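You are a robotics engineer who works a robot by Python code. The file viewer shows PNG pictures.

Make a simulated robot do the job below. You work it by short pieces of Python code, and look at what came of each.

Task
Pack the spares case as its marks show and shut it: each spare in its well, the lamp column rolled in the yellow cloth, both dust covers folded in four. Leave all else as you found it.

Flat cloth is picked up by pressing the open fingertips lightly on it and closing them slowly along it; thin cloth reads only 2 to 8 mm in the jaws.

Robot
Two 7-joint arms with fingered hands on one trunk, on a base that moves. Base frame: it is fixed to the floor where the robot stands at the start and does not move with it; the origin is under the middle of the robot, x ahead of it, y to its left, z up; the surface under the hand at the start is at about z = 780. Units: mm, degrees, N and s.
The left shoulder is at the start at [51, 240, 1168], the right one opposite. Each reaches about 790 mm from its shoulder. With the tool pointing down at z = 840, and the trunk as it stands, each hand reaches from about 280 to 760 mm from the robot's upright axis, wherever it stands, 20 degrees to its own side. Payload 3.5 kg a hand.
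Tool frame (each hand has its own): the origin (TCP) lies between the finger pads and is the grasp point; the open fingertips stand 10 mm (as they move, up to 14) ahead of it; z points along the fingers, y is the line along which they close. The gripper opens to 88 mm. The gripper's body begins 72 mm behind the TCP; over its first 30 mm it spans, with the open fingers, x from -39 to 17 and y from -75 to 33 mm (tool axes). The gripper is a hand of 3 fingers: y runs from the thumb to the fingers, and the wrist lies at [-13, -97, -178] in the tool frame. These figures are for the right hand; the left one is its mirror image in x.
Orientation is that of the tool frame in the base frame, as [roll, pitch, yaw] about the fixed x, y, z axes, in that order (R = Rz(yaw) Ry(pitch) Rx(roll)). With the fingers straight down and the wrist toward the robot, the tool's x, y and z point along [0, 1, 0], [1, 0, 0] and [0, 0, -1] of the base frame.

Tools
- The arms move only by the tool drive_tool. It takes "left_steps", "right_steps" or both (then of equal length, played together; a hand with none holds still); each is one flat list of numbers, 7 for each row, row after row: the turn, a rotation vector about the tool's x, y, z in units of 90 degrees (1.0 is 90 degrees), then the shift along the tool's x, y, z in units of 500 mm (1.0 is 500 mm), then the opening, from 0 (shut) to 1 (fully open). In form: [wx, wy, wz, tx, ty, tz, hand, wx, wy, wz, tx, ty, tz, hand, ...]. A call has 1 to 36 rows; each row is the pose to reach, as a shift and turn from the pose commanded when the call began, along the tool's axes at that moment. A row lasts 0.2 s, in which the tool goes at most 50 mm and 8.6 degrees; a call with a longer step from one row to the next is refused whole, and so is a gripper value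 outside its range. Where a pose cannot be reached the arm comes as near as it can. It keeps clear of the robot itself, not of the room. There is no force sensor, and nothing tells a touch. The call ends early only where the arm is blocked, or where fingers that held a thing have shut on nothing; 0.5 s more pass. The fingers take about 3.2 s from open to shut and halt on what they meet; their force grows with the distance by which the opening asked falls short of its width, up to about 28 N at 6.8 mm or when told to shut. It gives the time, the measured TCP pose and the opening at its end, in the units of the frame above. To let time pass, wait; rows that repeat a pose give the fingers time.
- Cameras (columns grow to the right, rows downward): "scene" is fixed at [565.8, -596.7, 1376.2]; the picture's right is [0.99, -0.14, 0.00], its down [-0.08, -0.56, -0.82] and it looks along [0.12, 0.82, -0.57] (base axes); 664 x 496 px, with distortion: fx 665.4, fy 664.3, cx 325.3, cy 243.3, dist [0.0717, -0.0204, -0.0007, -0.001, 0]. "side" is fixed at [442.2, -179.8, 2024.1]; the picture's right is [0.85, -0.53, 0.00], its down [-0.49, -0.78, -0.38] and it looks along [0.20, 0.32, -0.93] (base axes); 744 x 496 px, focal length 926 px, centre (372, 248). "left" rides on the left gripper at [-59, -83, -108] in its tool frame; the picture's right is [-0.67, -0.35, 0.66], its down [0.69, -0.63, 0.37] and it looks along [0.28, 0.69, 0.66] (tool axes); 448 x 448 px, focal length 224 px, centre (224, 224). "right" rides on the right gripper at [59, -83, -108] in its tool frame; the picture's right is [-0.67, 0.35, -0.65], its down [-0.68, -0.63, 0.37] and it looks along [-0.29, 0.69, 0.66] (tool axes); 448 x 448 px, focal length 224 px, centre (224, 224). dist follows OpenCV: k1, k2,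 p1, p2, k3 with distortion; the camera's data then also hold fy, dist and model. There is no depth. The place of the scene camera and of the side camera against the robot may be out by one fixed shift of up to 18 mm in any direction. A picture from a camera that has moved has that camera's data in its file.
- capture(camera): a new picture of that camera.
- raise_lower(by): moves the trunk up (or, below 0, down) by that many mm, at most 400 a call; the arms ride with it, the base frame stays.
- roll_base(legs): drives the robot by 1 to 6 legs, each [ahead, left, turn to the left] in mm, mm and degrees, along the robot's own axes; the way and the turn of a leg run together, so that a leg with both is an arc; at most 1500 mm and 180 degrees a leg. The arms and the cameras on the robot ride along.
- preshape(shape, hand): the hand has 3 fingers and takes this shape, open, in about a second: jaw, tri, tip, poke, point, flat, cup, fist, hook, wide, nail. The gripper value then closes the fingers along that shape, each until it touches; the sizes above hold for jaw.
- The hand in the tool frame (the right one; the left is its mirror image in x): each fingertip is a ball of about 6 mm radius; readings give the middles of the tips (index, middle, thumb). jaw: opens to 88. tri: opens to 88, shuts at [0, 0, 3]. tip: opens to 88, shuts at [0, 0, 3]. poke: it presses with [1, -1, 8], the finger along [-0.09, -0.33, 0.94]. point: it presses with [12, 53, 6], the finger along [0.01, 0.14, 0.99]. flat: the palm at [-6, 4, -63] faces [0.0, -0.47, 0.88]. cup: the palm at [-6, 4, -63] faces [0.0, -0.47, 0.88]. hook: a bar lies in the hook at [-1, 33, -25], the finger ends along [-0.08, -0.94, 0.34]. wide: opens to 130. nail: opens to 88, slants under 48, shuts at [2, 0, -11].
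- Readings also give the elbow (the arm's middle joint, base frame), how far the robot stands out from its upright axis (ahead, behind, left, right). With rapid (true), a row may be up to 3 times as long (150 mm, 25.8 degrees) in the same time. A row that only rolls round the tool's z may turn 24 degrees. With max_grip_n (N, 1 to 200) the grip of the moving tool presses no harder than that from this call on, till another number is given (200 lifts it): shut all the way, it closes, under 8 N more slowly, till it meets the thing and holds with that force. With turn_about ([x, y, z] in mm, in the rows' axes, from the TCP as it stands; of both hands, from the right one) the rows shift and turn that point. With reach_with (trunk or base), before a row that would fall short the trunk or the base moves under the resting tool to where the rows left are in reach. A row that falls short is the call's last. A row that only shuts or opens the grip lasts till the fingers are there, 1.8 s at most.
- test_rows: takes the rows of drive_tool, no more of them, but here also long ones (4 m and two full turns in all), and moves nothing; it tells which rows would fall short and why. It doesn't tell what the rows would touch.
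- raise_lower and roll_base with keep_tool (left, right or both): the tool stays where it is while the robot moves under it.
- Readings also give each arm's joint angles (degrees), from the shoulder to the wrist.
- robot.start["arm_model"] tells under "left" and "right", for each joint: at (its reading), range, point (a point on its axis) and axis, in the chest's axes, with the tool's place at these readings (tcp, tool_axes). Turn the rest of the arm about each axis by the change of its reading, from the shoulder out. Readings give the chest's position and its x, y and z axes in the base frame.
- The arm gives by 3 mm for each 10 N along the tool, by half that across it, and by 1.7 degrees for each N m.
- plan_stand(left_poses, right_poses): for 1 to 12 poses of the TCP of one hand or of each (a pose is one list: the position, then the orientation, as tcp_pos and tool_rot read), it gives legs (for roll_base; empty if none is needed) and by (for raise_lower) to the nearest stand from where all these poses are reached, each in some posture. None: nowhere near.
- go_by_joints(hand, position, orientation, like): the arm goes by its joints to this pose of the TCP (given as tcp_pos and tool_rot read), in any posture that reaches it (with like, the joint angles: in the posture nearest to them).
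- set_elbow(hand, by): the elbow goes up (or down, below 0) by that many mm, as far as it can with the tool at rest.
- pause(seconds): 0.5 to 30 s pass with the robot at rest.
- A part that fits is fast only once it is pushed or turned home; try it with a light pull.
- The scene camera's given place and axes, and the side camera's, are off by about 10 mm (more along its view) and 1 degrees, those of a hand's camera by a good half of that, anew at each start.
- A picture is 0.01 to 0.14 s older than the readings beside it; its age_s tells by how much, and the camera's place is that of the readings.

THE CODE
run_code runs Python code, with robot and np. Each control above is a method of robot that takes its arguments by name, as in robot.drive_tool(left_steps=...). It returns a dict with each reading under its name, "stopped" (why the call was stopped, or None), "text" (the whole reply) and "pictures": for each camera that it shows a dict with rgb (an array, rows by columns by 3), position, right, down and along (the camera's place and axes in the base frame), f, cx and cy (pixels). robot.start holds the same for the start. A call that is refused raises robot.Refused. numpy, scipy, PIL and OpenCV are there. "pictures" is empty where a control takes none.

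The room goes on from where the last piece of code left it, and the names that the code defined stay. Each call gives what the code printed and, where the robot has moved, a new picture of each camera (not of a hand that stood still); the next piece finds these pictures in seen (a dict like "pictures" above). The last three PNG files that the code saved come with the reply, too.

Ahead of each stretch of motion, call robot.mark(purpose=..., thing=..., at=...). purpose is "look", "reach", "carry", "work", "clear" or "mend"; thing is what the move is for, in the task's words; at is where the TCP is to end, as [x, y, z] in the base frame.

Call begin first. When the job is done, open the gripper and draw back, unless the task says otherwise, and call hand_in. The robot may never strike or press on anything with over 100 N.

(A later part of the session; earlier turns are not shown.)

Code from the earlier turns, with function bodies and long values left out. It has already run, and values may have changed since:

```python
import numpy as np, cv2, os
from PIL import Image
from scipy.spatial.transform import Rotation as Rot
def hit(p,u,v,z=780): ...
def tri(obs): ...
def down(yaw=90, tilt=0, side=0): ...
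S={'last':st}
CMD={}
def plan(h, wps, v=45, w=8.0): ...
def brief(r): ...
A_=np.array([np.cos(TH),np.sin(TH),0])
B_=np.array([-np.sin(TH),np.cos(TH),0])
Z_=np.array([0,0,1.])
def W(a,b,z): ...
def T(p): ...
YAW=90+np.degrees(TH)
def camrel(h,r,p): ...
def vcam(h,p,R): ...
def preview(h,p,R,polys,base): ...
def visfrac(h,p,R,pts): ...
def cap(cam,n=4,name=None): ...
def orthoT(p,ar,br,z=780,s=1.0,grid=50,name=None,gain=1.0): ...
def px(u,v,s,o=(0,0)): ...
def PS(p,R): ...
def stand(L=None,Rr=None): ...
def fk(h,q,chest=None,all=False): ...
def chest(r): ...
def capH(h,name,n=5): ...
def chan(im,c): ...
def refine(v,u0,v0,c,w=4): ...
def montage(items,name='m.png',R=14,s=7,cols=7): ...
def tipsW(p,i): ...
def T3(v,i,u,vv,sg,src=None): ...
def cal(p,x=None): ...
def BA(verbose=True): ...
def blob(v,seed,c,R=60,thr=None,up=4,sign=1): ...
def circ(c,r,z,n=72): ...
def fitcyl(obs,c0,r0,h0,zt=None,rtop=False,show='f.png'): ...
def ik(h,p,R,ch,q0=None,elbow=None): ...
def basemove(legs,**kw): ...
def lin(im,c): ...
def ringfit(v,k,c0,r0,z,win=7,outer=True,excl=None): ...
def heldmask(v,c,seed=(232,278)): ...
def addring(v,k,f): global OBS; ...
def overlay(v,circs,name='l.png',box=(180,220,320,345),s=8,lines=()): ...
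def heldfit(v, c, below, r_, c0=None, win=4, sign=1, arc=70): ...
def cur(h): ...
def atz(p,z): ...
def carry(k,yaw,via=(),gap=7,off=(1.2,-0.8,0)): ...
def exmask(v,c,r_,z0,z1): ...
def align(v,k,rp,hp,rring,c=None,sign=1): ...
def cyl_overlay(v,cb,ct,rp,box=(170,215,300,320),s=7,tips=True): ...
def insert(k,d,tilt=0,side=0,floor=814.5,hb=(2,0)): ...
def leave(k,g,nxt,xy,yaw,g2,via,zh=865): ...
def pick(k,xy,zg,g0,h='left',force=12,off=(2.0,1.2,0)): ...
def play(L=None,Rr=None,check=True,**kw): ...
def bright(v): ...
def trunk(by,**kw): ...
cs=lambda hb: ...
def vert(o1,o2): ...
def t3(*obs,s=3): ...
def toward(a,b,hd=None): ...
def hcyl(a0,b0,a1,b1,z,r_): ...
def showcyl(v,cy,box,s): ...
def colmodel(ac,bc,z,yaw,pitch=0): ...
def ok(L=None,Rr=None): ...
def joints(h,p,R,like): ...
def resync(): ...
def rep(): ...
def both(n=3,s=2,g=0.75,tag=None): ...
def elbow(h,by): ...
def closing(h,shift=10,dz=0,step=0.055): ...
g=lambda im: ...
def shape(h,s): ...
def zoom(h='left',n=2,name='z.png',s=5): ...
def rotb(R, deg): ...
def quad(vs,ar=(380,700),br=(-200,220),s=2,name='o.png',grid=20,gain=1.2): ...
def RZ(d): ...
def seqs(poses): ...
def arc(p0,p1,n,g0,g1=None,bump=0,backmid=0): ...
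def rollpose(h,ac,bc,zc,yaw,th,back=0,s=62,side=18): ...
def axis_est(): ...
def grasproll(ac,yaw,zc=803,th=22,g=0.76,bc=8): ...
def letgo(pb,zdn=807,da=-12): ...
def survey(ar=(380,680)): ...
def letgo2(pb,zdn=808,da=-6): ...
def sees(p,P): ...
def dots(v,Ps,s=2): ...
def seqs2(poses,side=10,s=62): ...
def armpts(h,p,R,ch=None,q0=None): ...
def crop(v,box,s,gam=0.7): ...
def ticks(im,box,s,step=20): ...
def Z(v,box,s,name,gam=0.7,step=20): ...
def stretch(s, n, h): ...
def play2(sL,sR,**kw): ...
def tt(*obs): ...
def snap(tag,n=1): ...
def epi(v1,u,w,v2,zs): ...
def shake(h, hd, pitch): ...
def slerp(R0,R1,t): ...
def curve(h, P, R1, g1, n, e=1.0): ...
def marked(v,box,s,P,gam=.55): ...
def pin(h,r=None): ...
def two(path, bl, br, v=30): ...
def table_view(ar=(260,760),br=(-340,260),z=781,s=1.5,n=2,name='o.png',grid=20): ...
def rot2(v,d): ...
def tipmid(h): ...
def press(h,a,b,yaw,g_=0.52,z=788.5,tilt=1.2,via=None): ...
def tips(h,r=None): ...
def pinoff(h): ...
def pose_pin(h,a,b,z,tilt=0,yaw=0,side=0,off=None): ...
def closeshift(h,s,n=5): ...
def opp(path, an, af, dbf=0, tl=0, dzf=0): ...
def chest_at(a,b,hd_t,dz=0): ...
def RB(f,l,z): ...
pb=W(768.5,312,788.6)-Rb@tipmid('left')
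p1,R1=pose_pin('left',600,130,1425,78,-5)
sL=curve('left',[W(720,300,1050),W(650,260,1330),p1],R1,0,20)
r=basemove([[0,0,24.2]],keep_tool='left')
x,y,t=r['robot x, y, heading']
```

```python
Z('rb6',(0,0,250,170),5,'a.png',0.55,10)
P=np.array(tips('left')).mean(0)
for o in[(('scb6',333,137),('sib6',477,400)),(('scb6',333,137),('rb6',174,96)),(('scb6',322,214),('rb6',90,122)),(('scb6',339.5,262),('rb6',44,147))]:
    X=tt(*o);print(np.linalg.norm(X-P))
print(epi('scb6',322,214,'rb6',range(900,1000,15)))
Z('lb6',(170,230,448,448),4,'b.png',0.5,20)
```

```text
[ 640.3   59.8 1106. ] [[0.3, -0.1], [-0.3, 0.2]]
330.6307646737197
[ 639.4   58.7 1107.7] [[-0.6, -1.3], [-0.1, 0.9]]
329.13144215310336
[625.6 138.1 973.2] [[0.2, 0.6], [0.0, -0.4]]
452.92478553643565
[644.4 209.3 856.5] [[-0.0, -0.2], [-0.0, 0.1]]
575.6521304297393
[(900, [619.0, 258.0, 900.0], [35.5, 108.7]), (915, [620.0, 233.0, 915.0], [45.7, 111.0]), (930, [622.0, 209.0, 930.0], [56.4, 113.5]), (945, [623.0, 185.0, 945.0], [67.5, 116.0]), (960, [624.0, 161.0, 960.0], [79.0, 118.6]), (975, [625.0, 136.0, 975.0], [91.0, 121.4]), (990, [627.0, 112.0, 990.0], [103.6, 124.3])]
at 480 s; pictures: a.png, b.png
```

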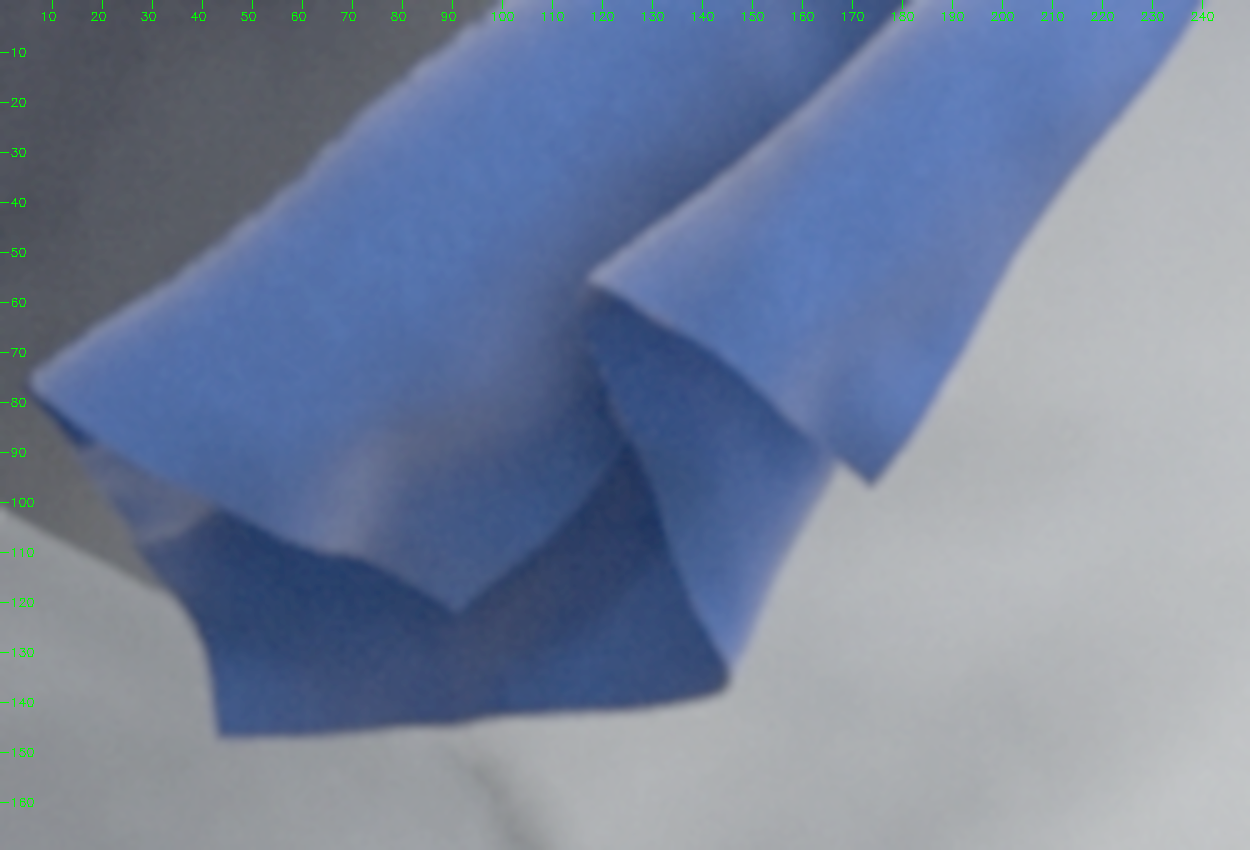

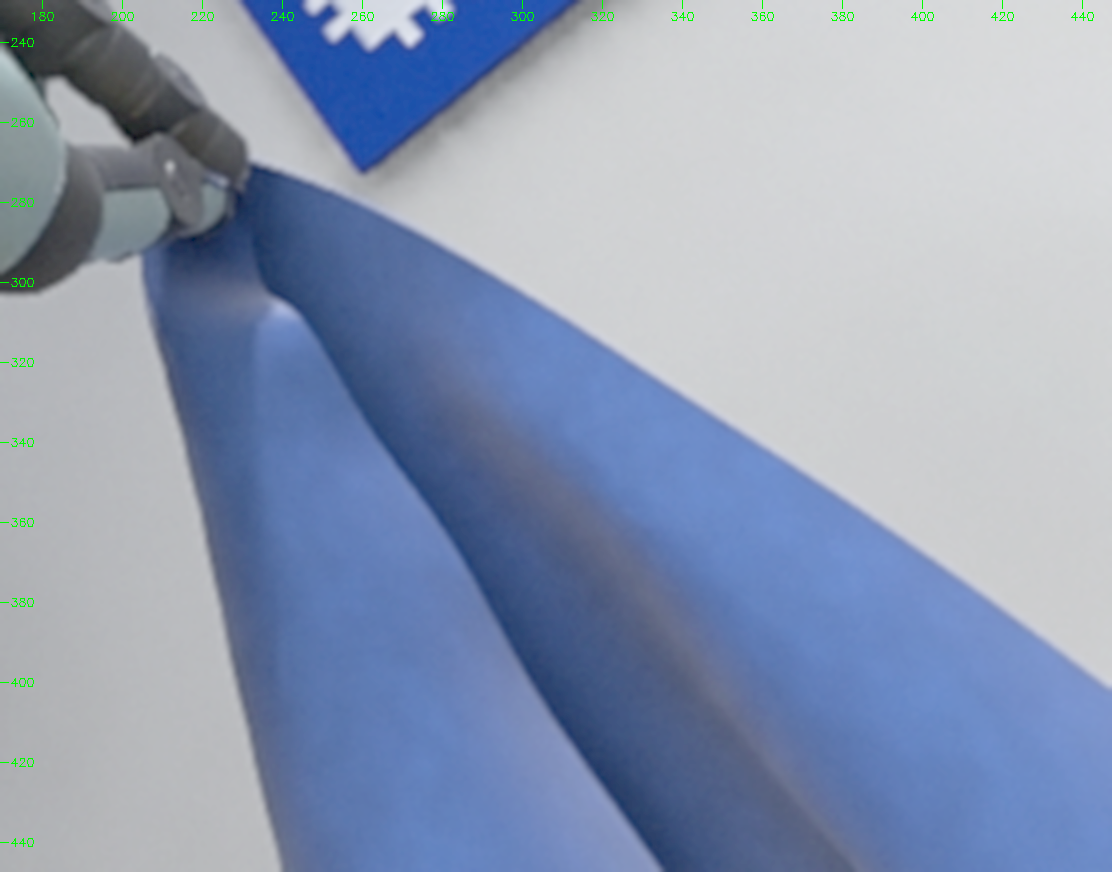

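```python
def match(v1,pts,v2,poly):
    # points in v1 matched to a polyline in v2 along the epipolar line
    poly=np.array(poly,float);dense=np.vstack([np.linspace(a,b,30) for a,b in zip(poly,poly[1:])])
    for u,w in pts:
        best=None
        for q in dense:
            X,e=tri([(cal(v1),u,w),(cal(v2),q[0],q[1])]);s=sum(np.abs(x).sum() for x in e)
            if best is None or s<best[0]:best=(s,X,q)
        print((u,w),T(best[1]).round(),best[2].round(),round(best[0],1))
print('lower hem');match('rb6',[(80,116),(70,111),(62,110),(43,101),(25,90),(6,76)],'scb6',[(322,214),(300,215),(285,220),(272,224),(250,227),(228,228),(222,222)])
print('vert hem');match('scb6',[(320,200),(320,185),(320,176)],'rb6',[(90,122),(105,111),(115,100),(125,89)])
print('far lobe');match('scb6',[(374,207),(355,197),(335,186),(320,175),(300,162),(275,148)],'rb6',[(146,136),(140,123),(134,110),(130,98),(124,86),(117,65)])
print('C3 hem');match('scb6',[(374,218),(358,238),(352,253)],'rb6',[(146,136),(130,141),(95,143),(70,145),(44,147)])
```

```text
lower hem
(80, 116) [610. 141. 971.] [308. 215.] 0.0
(70, 111) [573. 108. 978.] [273. 224.] 0.0
(62, 110) [598. 164. 956.] [300. 215.] 0.0
(43, 101) [548. 121. 965.] [252. 227.] 0.0
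(25, 90) [523. 114. 967.] [229. 228.] 0.0
(6, 76) [511. 136. 962.] [222. 222.] 1.7
vert hem
(320, 200) [624. 129. 998.] [101. 114.] 0.0
(320, 185) [ 624.  127. 1018.] [109. 106.] 0.2
(320, 176) [ 624.  127. 1028.] [114. 102.] 0.1
far lobe
(374, 207) [ 680.   81. 1023.] [146. 136.] 6.6
(355, 197) [ 662.   79. 1031.] [143. 130.] 0.0
(335, 186) [ 641.   85. 1040.] [138. 118.] 0.2
(320, 175) [ 626.   92. 1048.] [133. 106.] 0.0
(300, 162) [ 605.  100. 1059.] [126.  90.] 0.1
(275, 148) [ 580.  104. 1072.] [118.  69.] 0.4
C3 hem
(374, 218) [684. 119. 982.] [123. 141.] 0.2
(358, 238) [667. 158. 929.] [ 89. 143.] 0.0
(352, 253) [661. 206. 874.] [ 58. 146.] 0.2
at 480 s; pictures: none, as the robot has not moved
```

```python
def upR(psi,lean,roll=0):
    c,s_=np.cos(np.radians(psi)),np.sin(np.radians(psi));u=c*A_+s_*B_;n=-s_*A_+c*B_
    R=np.array([u,n,Z_]).T
    return R@Rot.from_rotvec(np.radians([0,roll,0])).as_matrix()@Rot.from_rotvec(np.radians([-lean,0,0])).as_matrix()
R=upR(-45,25);print(T(R[:,0]).round(2),T(R[:,1]).round(2),T(R[:,2]).round(2))
R0=CMD['right'][1]
for psi in(-30,-45,-60):
  for (a,b,z) in[(540,-20,1060),(560,-40,1080)]:
    R=upR(psi,25,-10);p=W(a,b,z);pre=p-R[:,2]*30-Z_*50
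    Rm=shake('right',psi+90,-15)
    s=curve('right',[W(470,-170,1020)],Rm,0.5,14);sv=list(CMD['right']);CMD['right']=list(s[-1]);s+=plan('right',[(pre,R,0.5),(p,R,0.5)]);CMD['right']=sv
    print(psi,(a,b,z),len(s),str(ok(Rr=s))[:200])
    q=None
    for x in s:q=ik('right',x[0],x[1],chest(S['last']),q)[0]
    print('   ',armpts('right',p,R,q0=q))
```

```text
[ 0.71 -0.71  0.  ] [ 0.64  0.64 -0.42] [0.3  0.3  0.91]
-30 (540, -20, 1060) 28 True
    (array([ 56.,  29., -68.,  80.,  40.,  46., 163.]), np.float64(0.0), 'sh', [73.0, -316.0, 1184.0], 'el', [311.0, -395.0, 1015.0], 'wr', [466.0, -165.0, 939.0])
-30 (560, -40, 1080) 28 True
    (array([ 59.,  32., -68.,  80.,  40.,  47., 167.]), np.float64(0.0), 'sh', [73.0, -316.0, 1185.0], 'el', [319.0, -407.0, 1034.0], 'wr', [486.0, -185.0, 959.0])
-45 (540, -20, 1060) 28 True
    (array([ 40.,  19., -49.,  86.,  41.,  29., 149.]), np.float64(0.0), 'sh', [69.0, -317.0, 1180.0], 'el', [254.0, -368.0, 947.0], 'wr', [431.0, -141.0, 939.0])
-45 (560, -40, 1080) 28 True
    (array([ 43.,  23., -48.,  86.,  44.,  28., 151.]), np.float64(0.0), 'sh', [70.0, -317.0, 1181.0], 'el', [268.0, -383.0, 963.0], 'wr', [451.0, -161.0, 959.0])
-60 (540, -20, 1060) 28 right hand would fall short: row 15, 16, 17, 18, 19, 20, 21, 22, 23, 24, 25, 26, 27 (row 15: the arm would meet the robot's body; short by 12.0 mm and 7.0 degrees; another posture of the arm reaches t
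    (array([ 23.,  -5., -26.,  87.,  -5.,  16., 169.]), np.float64(0.0), 'sh', [64.0, -318.0, 1178.0], 'el', [167.0, -267.0, 898.0], 'wr', [403.0, -109.0, 939.0])
-60 (560, -40, 1080) 28 right hand would fall short: row 15, 16, 17, 18, 19, 20, 21, 22, 23, 24, 25, 26 (row 15: the arm would meet the robot's body; short by 10.0 mm and 7.0 degrees; another posture of the arm reaches the l
    (array([ 27.,  -1., -25.,  89.,   2.,  12., 169.]), np.float64(0.0), 'sh', [65.0, -318.0, 1178.0], 'el', [189.0, -285.0, 904.0], 'wr', [423.0, -129.0, 959.0])
at 480 s; pictures: scene, side
```

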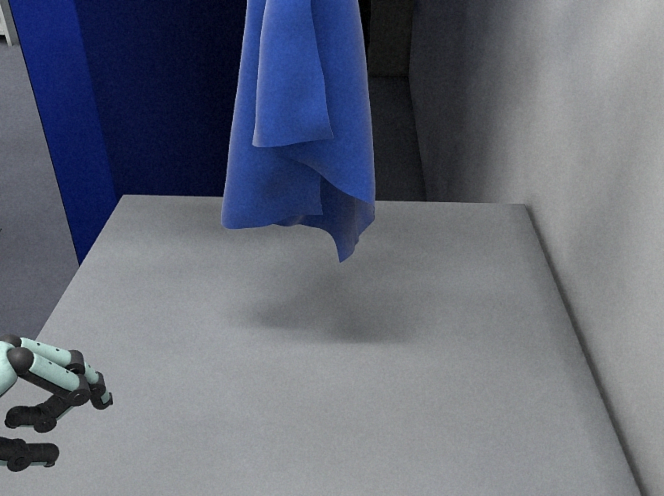

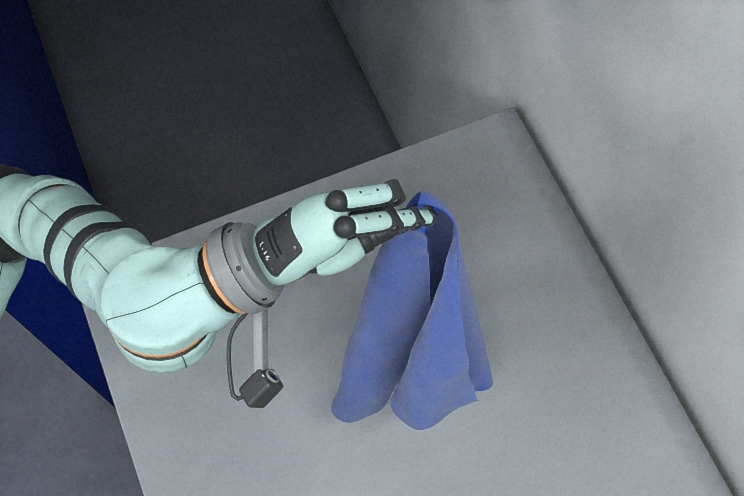

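```python
p1,R1=pose_pin('left',560,5,1535,78,-40)
sL=curve('left',[p1],R1,0,16)
Ru=upR(-35,25,-10);pu=W(540,-150,1075)
Rm=shake('right',55,-10)
s=curve('right',[W(520,-190,1060)],Rm,0.5,12);sv=list(CMD['right']);CMD['right']=list(s[-1]);s+=plan('right',[(pu,Ru,0.5)]);CMD['right']=sv
q=None
for i,x in enumerate(s):
    q,e,pts=ik('right',x[0],x[1],chest(S['last']),q)
    if i%4==3 or i==len(s)-1:print(i,q.round(),round(e,1),T(pts[3]).round(),T(pts[5]).round())
print(len(s),ok(sL,s),max(np.degrees(Rot.from_matrix(a[1].T@b[1]).magnitude()) for a,b in zip(s,s[1:])))
```

```text
3 [ 23.  57. -23. 130.  30. -34.  80.] 0.0 [ 166. -556. 1021.] [ 351. -346. 1088.]
7 [ 14.  33. -14. 126.  25. -31.  91.] 0.0 [ 131. -473.  927.] [ 348. -324. 1044.]
11 [  8.   6.  -9. 124.  19. -31. 101.] 0.0 [  98. -342.  878.] [ 341. -276. 1017.]
15 [ 15.  21. -13. 117.  48. -23. 112.] 0.0 [ 136. -415.  901.] [ 376. -301. 1011.]
19 [ 34.  49. -45. 106.  57.  18. 133.] 0.0 [ 219. -514. 1007.] [ 416. -307.  987.]
23 [ 49.  49. -64.  93.  40.  50. 165.] 0.0 [ 271. -493. 1039.] [ 453. -288.  954.]
24 True 8.445044870202757
at 480 s; pictures: scene, side
```

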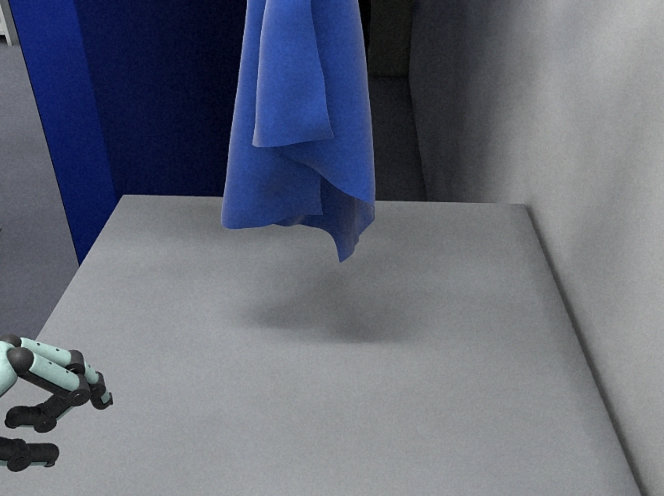

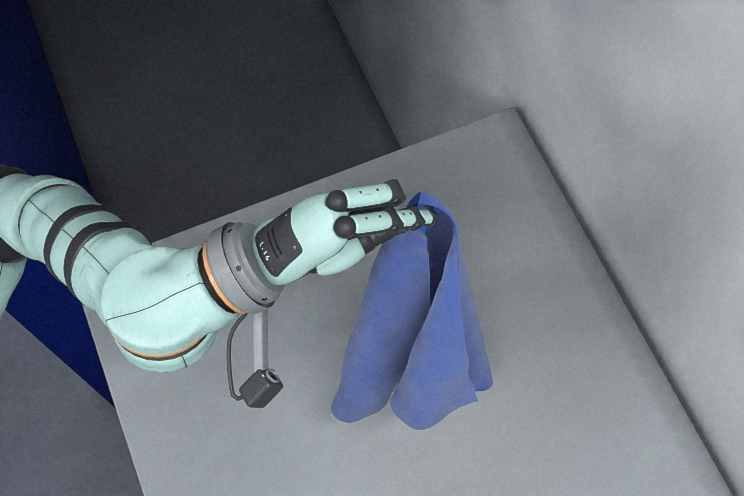

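```python
robot.mark(purpose='reach',thing='blue dust cover',at=W(570,0,1100).tolist())
r=play(L=sL,Rr=s[:17]);e=T(np.array(r['right_elbow']));print(e,T(np.array(r['left_elbow'])))
if e[2]>945 or e[0]<190:
    r=play(Rr=s[17:]);print(T(np.array(r['right_elbow'])))
snap('b7',3)
Z('scb7',(150,0,410,300),4,'a.png',0.55)
Z('rb7',(0,0,448,448),2.5,'b.png',0.55)
```

```text
t=484.3 stop=None
 left: [550.7, -86.5, 1538.8] [102.0, 0.0, 40.5] w=0.0 el=[345.0, 278.0, 1305.0] q=[103.0, 63.3, -43.0, 93.7, 51.5, -27.8, 63.6]
 right: [492.7, -257.9, 1066.1] [-38.2, -51.7, -73.5] w=42.6 el=[72.0, -454.0, 913.0] q=[16.5, 25.9, -16.0, 114.9, 55.8, -18.5, 112.9]
 base=[0.1, -79.4, -8.8] chest=[2.4, -79.8, 1181.5] trunk=[-256.0, 198.0]
[ 145.94 -435.89  913.  ] [ 294.39  331.13 1305.  ]
t=486.2 stop=None
 left: [550.9, -86.6, 1538.7] [102.0, 0.0, 40.6] w=0.0 el=[345.0, 278.0, 1305.0] q=[103.3, 63.5, -43.1, 93.6, 51.8, -28.0, 63.6]
 right: [508.0, -237.4, 1074.7] [-25.0, -9.9, -44.4] w=42.6 el=[189.0, -534.0, 1049.0] q=[50.9, 50.0, -67.3, 94.0, 42.8, 51.6, 162.4]
 base=[0.1, -79.4, -8.8] chest=[3.5, -79.9, 1180.3] trunk=[-256.0, 198.0]
[ 274.54 -495.48 1049.  ]
at 487 s; pictures: scene, right, left, side, a.png, b.png
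```

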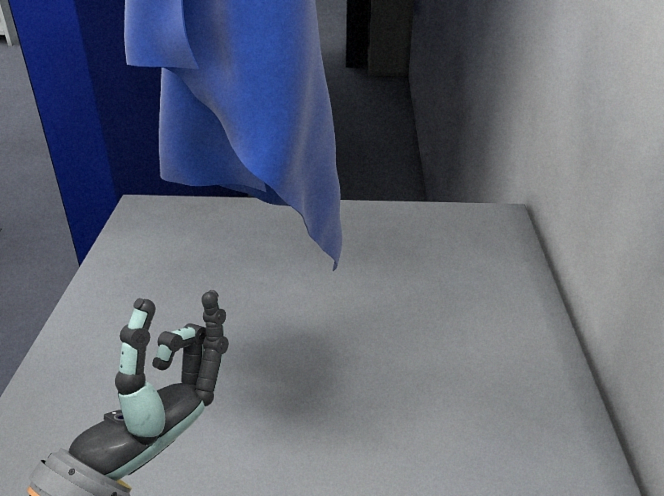

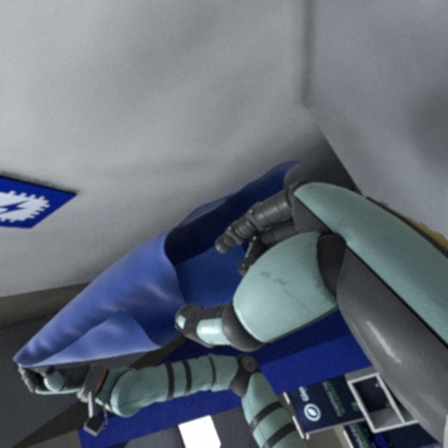

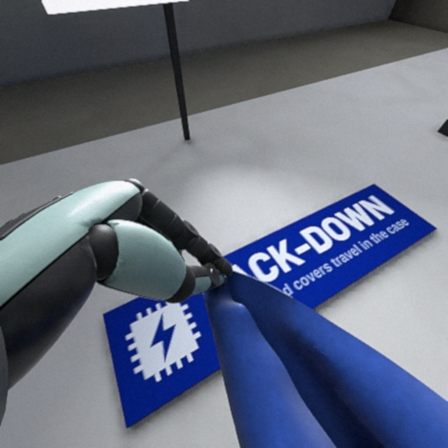

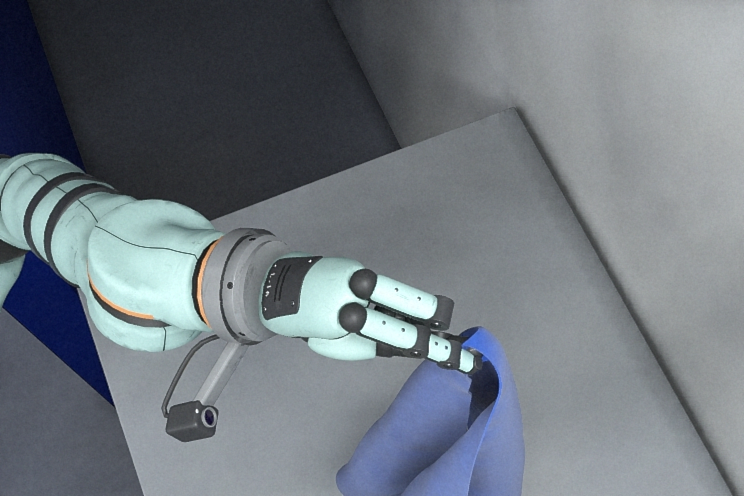

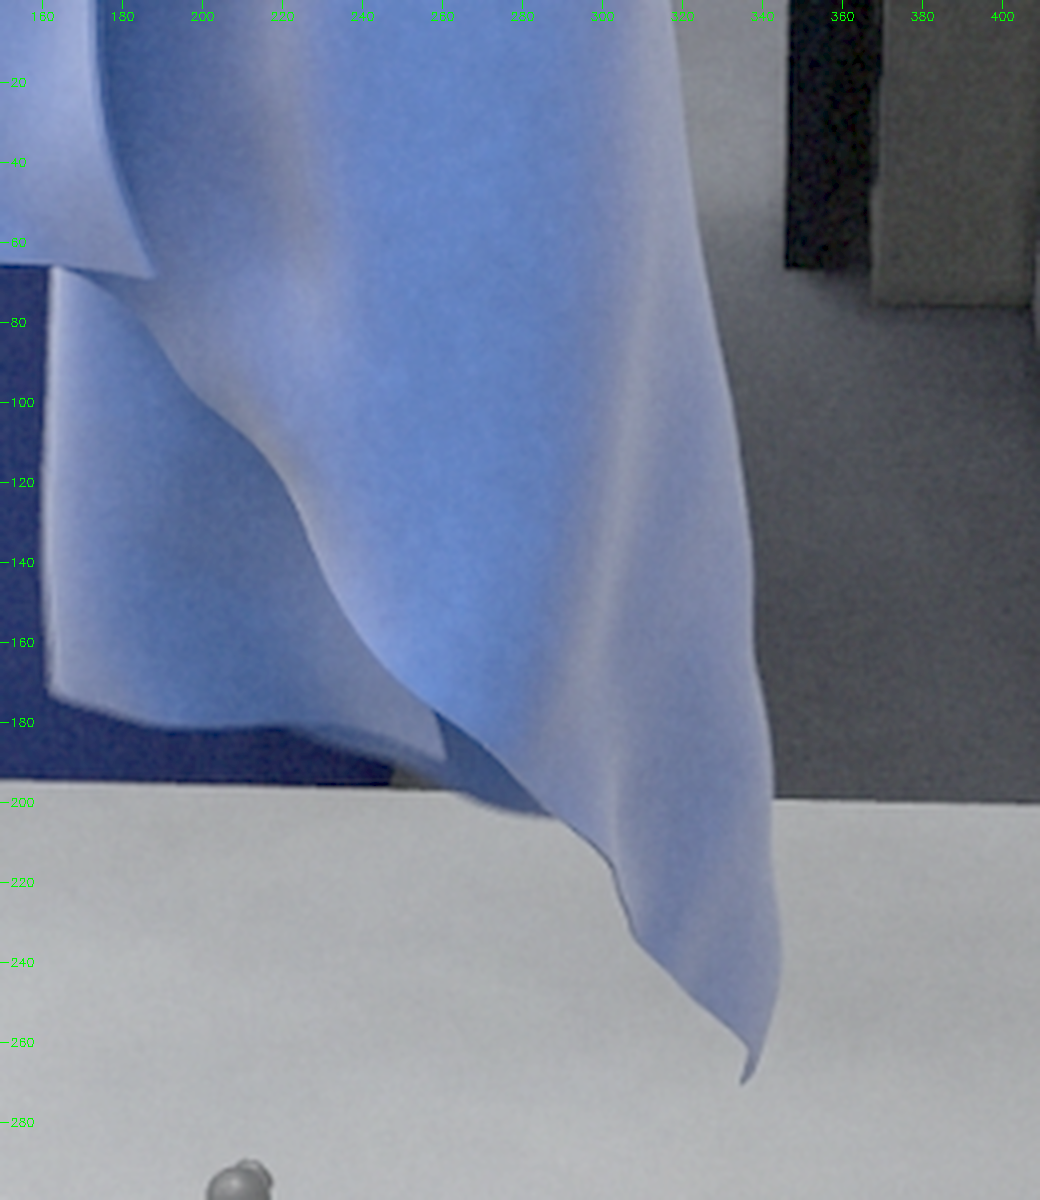

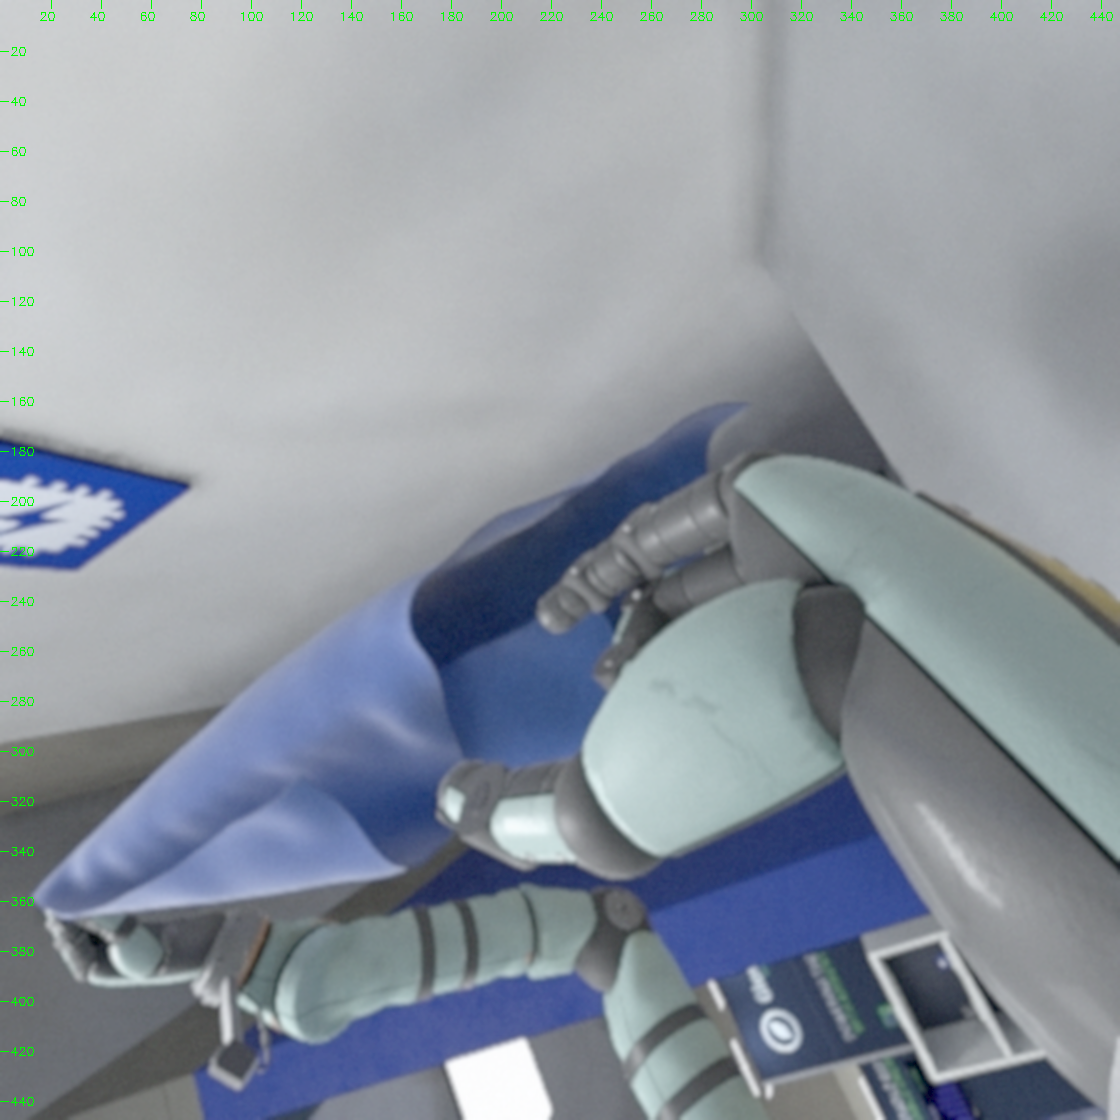

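```python
snap('b8',4)
print(epi('scb8',261,190,'rb8',range(1040,1130,10)))
P=[hit(cal('scb8'),261,190,z) for z in range(1050,1130,10)]
Image.fromarray(marked('rb8',np.array((150,170,310,330)),7,P,0.45)).save('a.png')
Image.fromarray(np.hstack([crop('scb7',(150,100,360,290),4,.55),crop('scb8',(150,100,360,290),4,.55)])).save('b.png')
```

```text
[(1040, [568.0, 74.0, 1040.0], [275.4, 232.7]), (1050, [571.0, 57.0, 1050.0], [267.3, 233.3]), (1060, [573.0, 39.0, 1060.0], [258.5, 233.9]), (1070, [576.0, 22.0, 1070.0], [248.9, 234.6]), (1080, [579.0, 4.0, 1080.0], [238.5, 235.3]), (1090, [582.0, -13.0, 1090.0], [227.0, 236.2]), (1100, [584.0, -31.0, 1100.0], [214.4, 237.0]), (1110, [587.0, -48.0, 1110.0], [200.5, 238.0]), (1120, [590.0, -66.0, 1120.0], [185.1, 239.1])]
at 488 s; pictures: a.png, b.png
```

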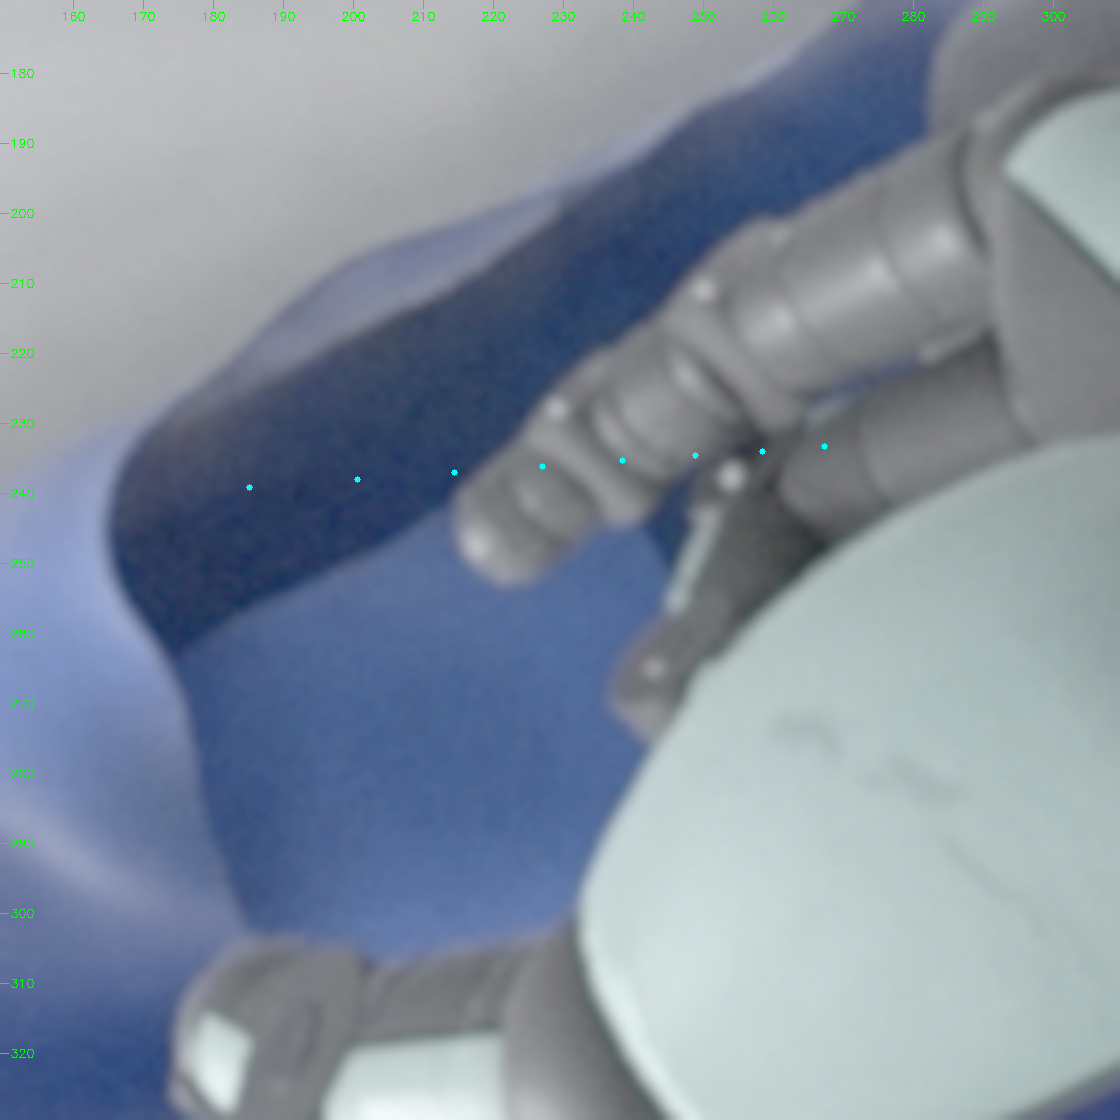

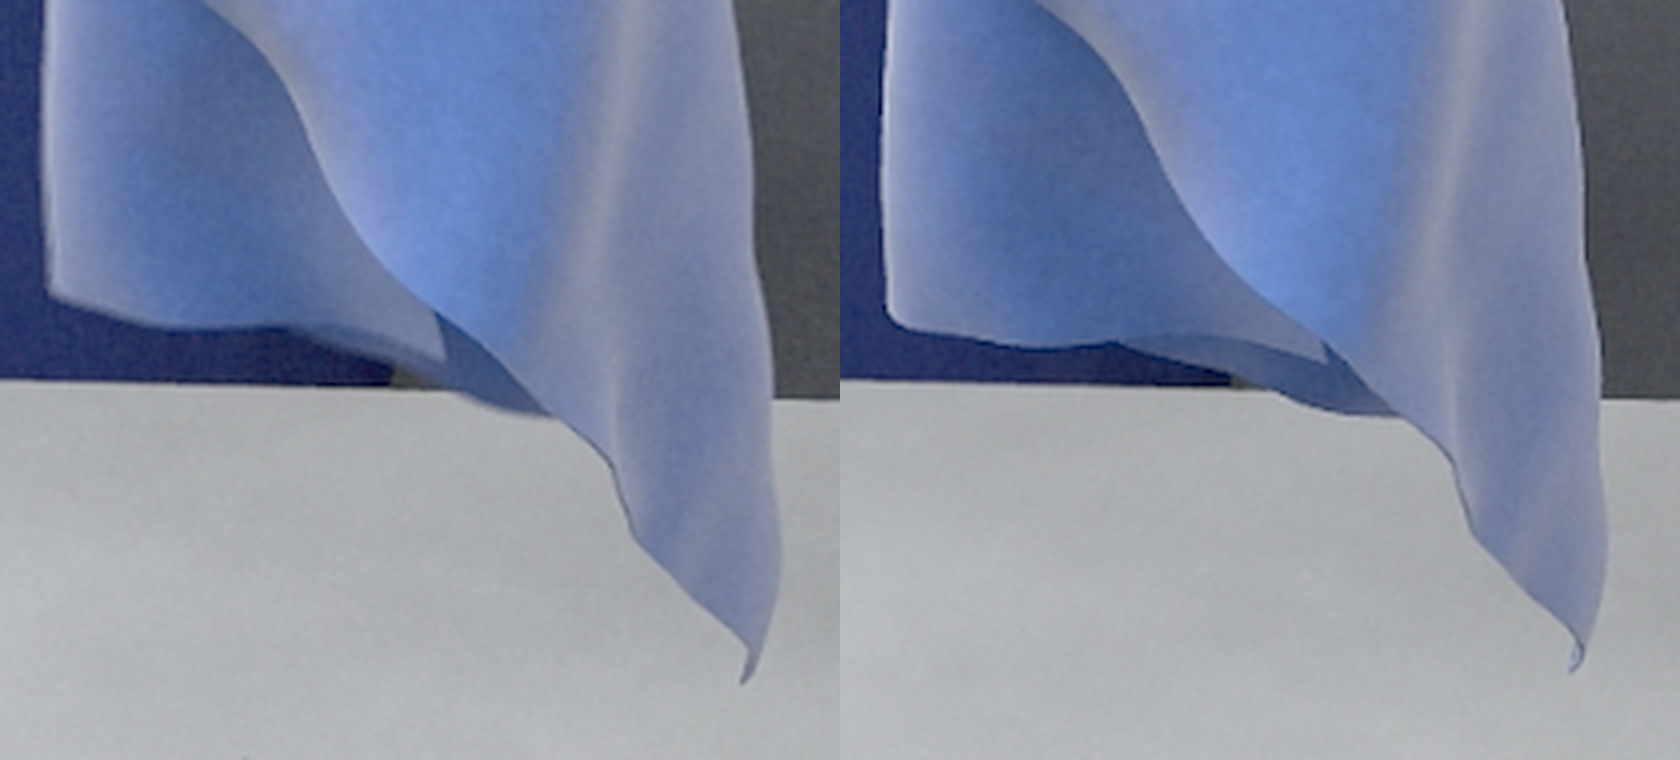

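```python
snap('b8',2)
Ru=upR(-33,22,-10);pu=W(573,0,1036)
s=curve('right',[W(555,-70,1035),pu],Ru,0.5,7)
print(ok(Rr=s),armpts('right',pu,Ru))
r=play(Rr=s);print(T(np.array(r['right_elbow'])),tips('right'))
snap('b9',3)
Z('scb9',(190,120,350,280),7,'a.png',0.5,10)
Z('rb9',(120,180,300,360),6,'b.png',0.45,10)
```

```text
True (array([ 60.,  19., -72.,  61.,  36.,  59., 163.]), np.float64(0.0), 'sh', [74.0, -315.0, 1185.0], 'el', [323.0, -340.0, 1014.0], 'wr', [496.0, -137.0, 907.0])
t=490.1 stop=None
 left: [551.1, -85.4, 1538.4] [101.9, 0.0, 40.6] w=0.0 el=[345.0, 278.0, 1304.0] q=[103.3, 63.5, -43.1, 93.7, 51.8, -27.9, 63.6]
 right: [565.7, -94.2, 1035.4] [-22.1, -9.8, -42.6] w=42.6 el=[260.0, -391.0, 1014.0] q=[59.3, 19.6, -71.5, 62.1, 36.6, 57.7, 162.2]
 base=[0.1, -79.4, -8.8] chest=[3.7, -79.2, 1180.3] trunk=[-256.0, 198.0]
[ 320.97 -342.73 1014.  ] [[588.9, 22.4, 1028.3], [557.9, -18.5, 1048.7]]
at 490 s; pictures: scene, right, side, a.png, b.png
```

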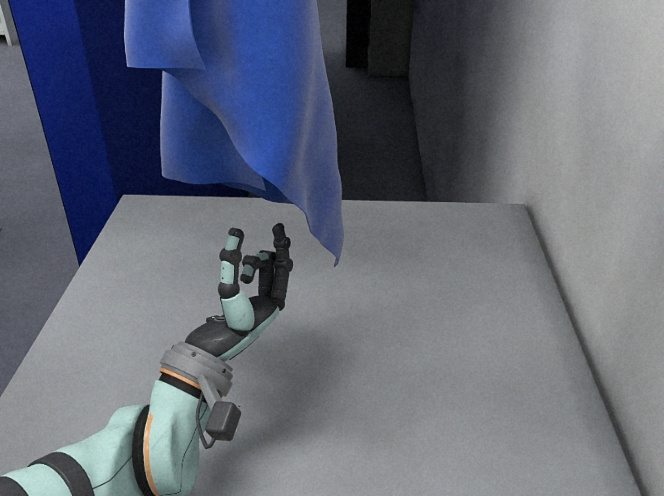

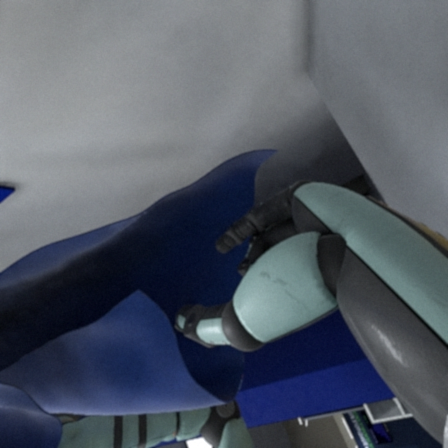

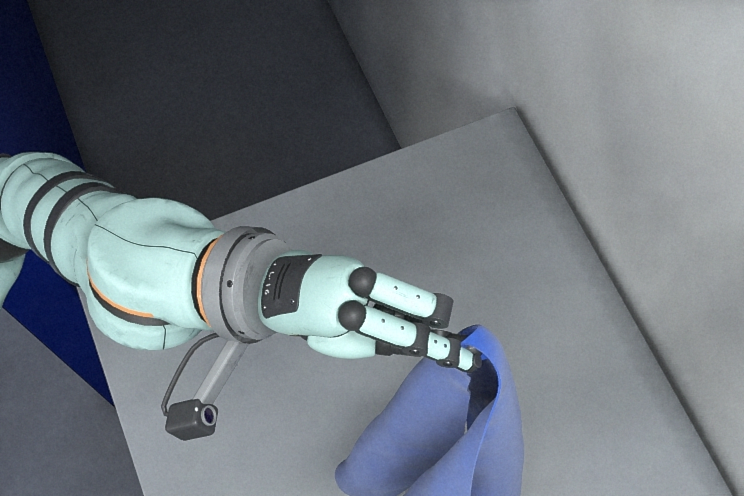

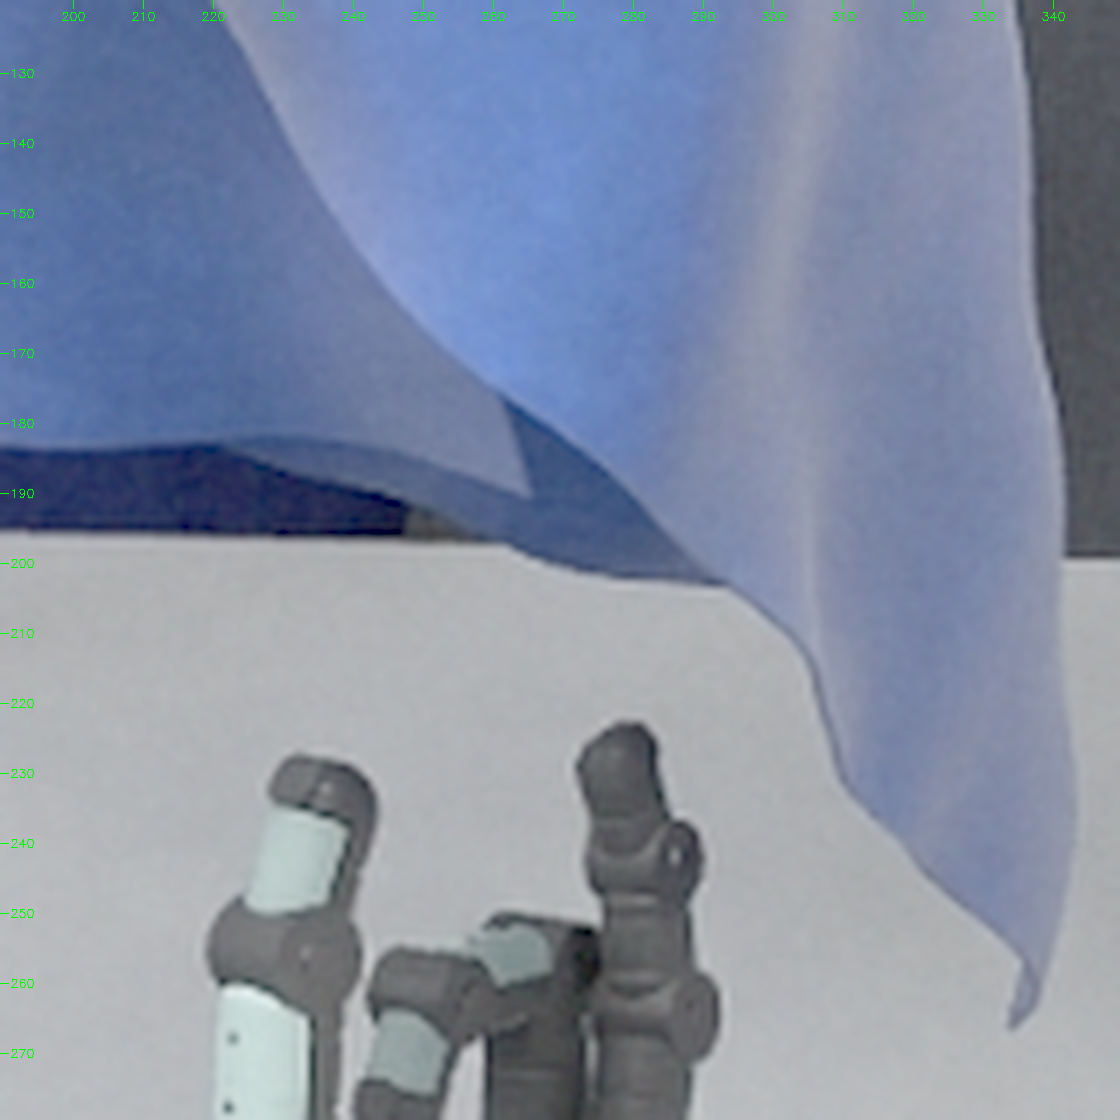

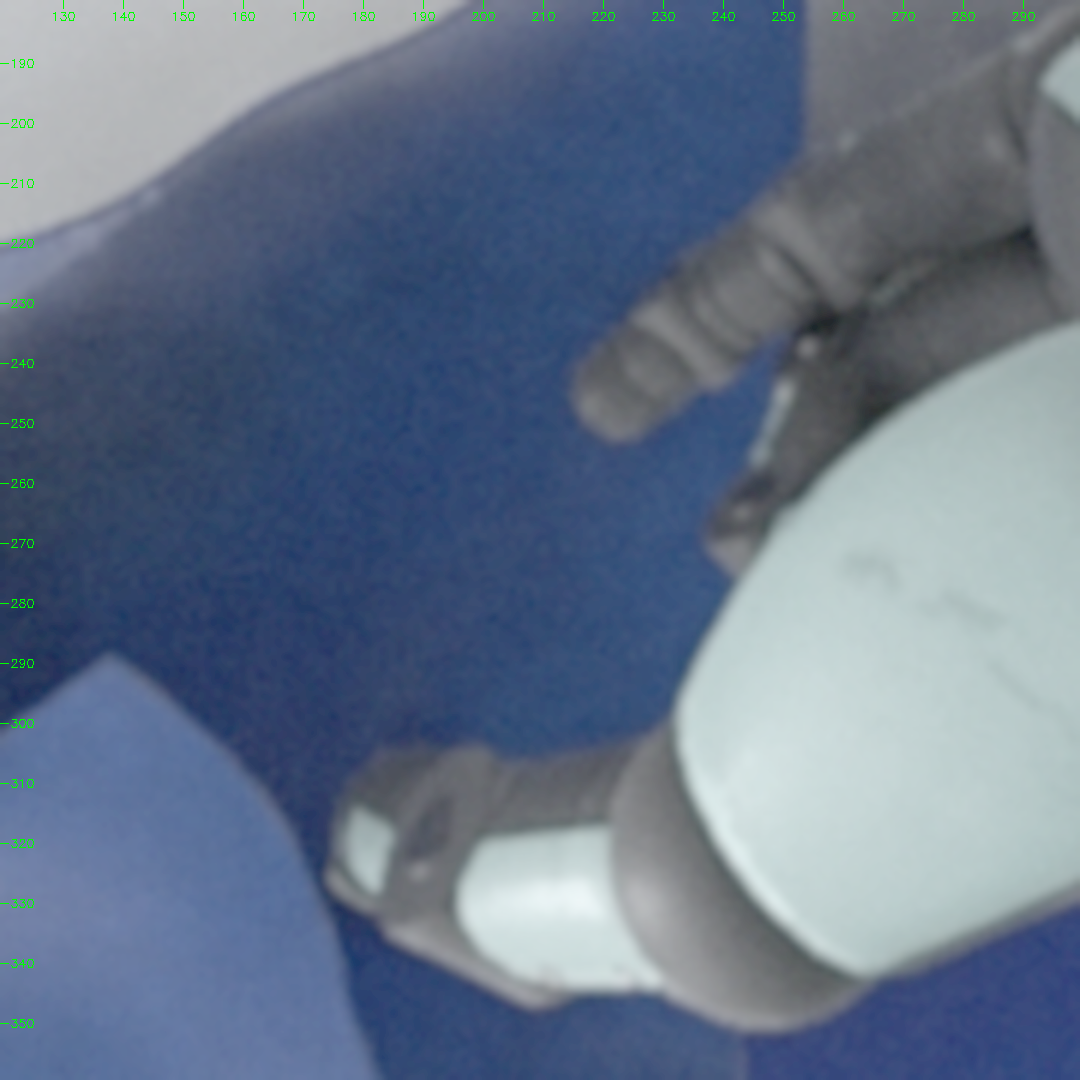

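```python
tt(('scb9',265.5,190.5),('rb9',138,288.5))
match('rb9',[(150,299),(162,311),(172,327),(178,345)],'scb9',[(265.5,190.5),(252,186),(242,183),(230,182),(218,183),(190,183.5),(170,180)])
match('scb9',[(263,183),(261,176)],'rb9',[(138,288.5),(120,302),(90,322)])
tt(('scb9',278,228),('rb9',222,246));tt(('scb9',236,233),('rb9',182,318));print(tips('right'))
ims=[];ims2=[]
for i in range(4):
    cap('right',1,'x');cap('scene',1,'y');ims.append(crop('x',(100,260,190,350),4,.45));ims2.append(crop('y',(220,150,310,240),4,.5))
Image.fromarray(np.vstack([np.hstack(ims),np.hstack(ims2)])).save('a.png')
```

```text
[ 583.8   -5.1 1084.9] [[-0.6, -0.1], [-0.1, -0.8]]
(150, 299) [ 574.    2. 1084.] [254. 187.] 0.2
(162, 311) [ 563.    8. 1084.] [243. 183.] 0.1
(172, 327) [ 550.   12. 1083.] [229. 182.] 0.2
(178, 345) [ 538.   10. 1082.] [215. 183.] 0.3
(263, 183) [ 582.   -4. 1092.] [132. 293.] 0.2
(261, 176) [ 581.   -5. 1099.] [125. 298.] 0.0
[ 588.7   23.8 1028.1] [[-1.1, -0.3], [-0.3, -1.4]]
[ 557.7  -20.1 1050.1] [[-0.8, 0.0], [-0.3, -1.4]]
[[588.9, 22.4, 1028.3], [557.9, -18.5, 1048.7]]
at 490 s; pictures: a.png
```

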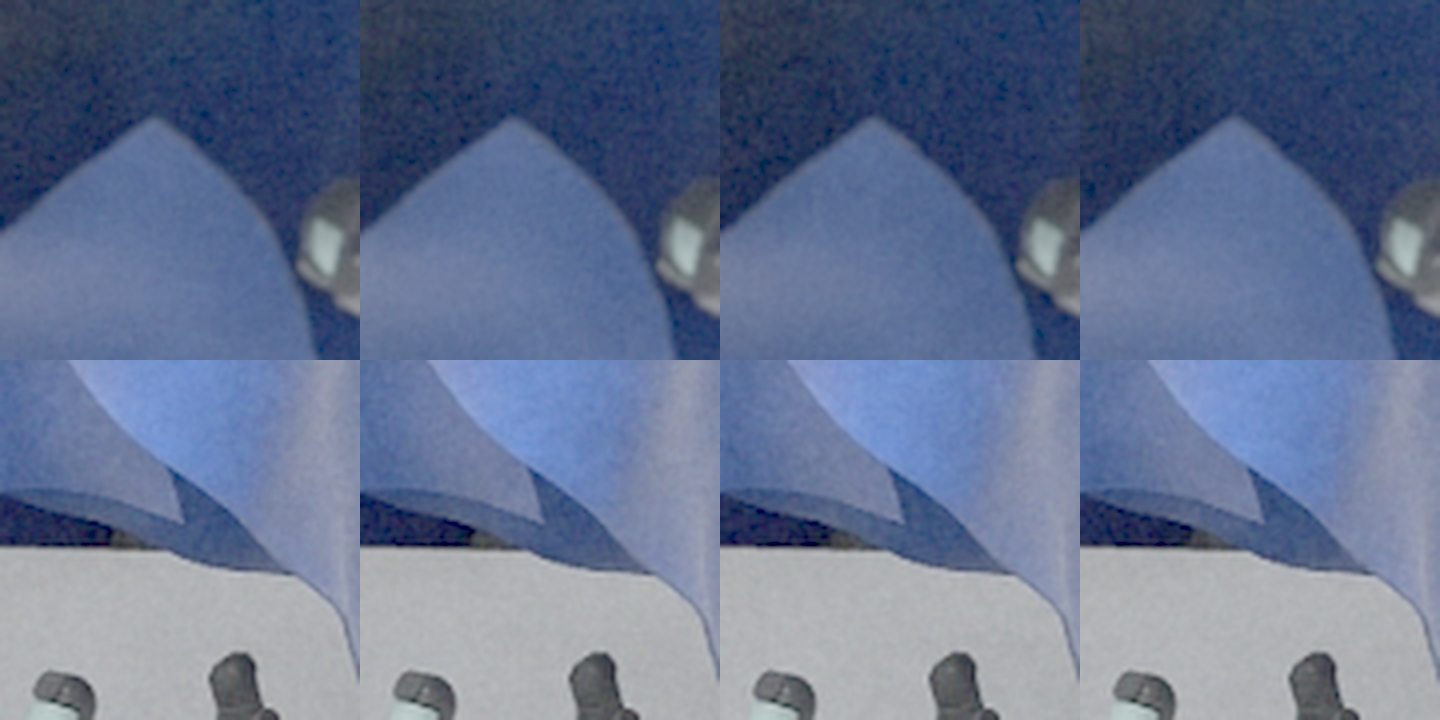

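```python
Ru=upR(-32,18,-10);pu=W(566.5,4,1104)-Ru@np.array([0,0,3.])
s=plan('right',[(pu-Z_*25,Ru,0.46,22),(pu,Ru,0.42,13)])
print(ok(Rr=s))
r=play(Rr=s);print(tips('right'))
snap('b10',3)
Image.fromarray(np.hstack([crop('rb10',(150,200,290,340),6,.45),crop('scb10',(190,120,330,260),6,.5)])).save('a.png')
```

```text
True
t=491.7 stop=None
 left: [550.9, -85.8, 1538.4] [101.9, 0.0, 40.5] w=0.0 el=[345.0, 278.0, 1304.0] q=[103.3, 63.5, -43.1, 93.7, 51.8, -27.9, 63.6]
 right: [559.8, -91.2, 1100.7] [-18.2, -9.8, -41.5] w=37.2 el=[268.0, -405.0, 1032.0] q=[61.9, 22.9, -67.8, 71.1, 40.4, 53.0, 161.9]
 base=[0.1, -79.4, -8.8] chest=[3.6, -79.4, 1180.3] trunk=[-256.0, 198.0]
[[580.1, 22.9, 1095.3], [553.5, -15.9, 1111.0]]
at 492 s; pictures: scene, right, side, a.png
```

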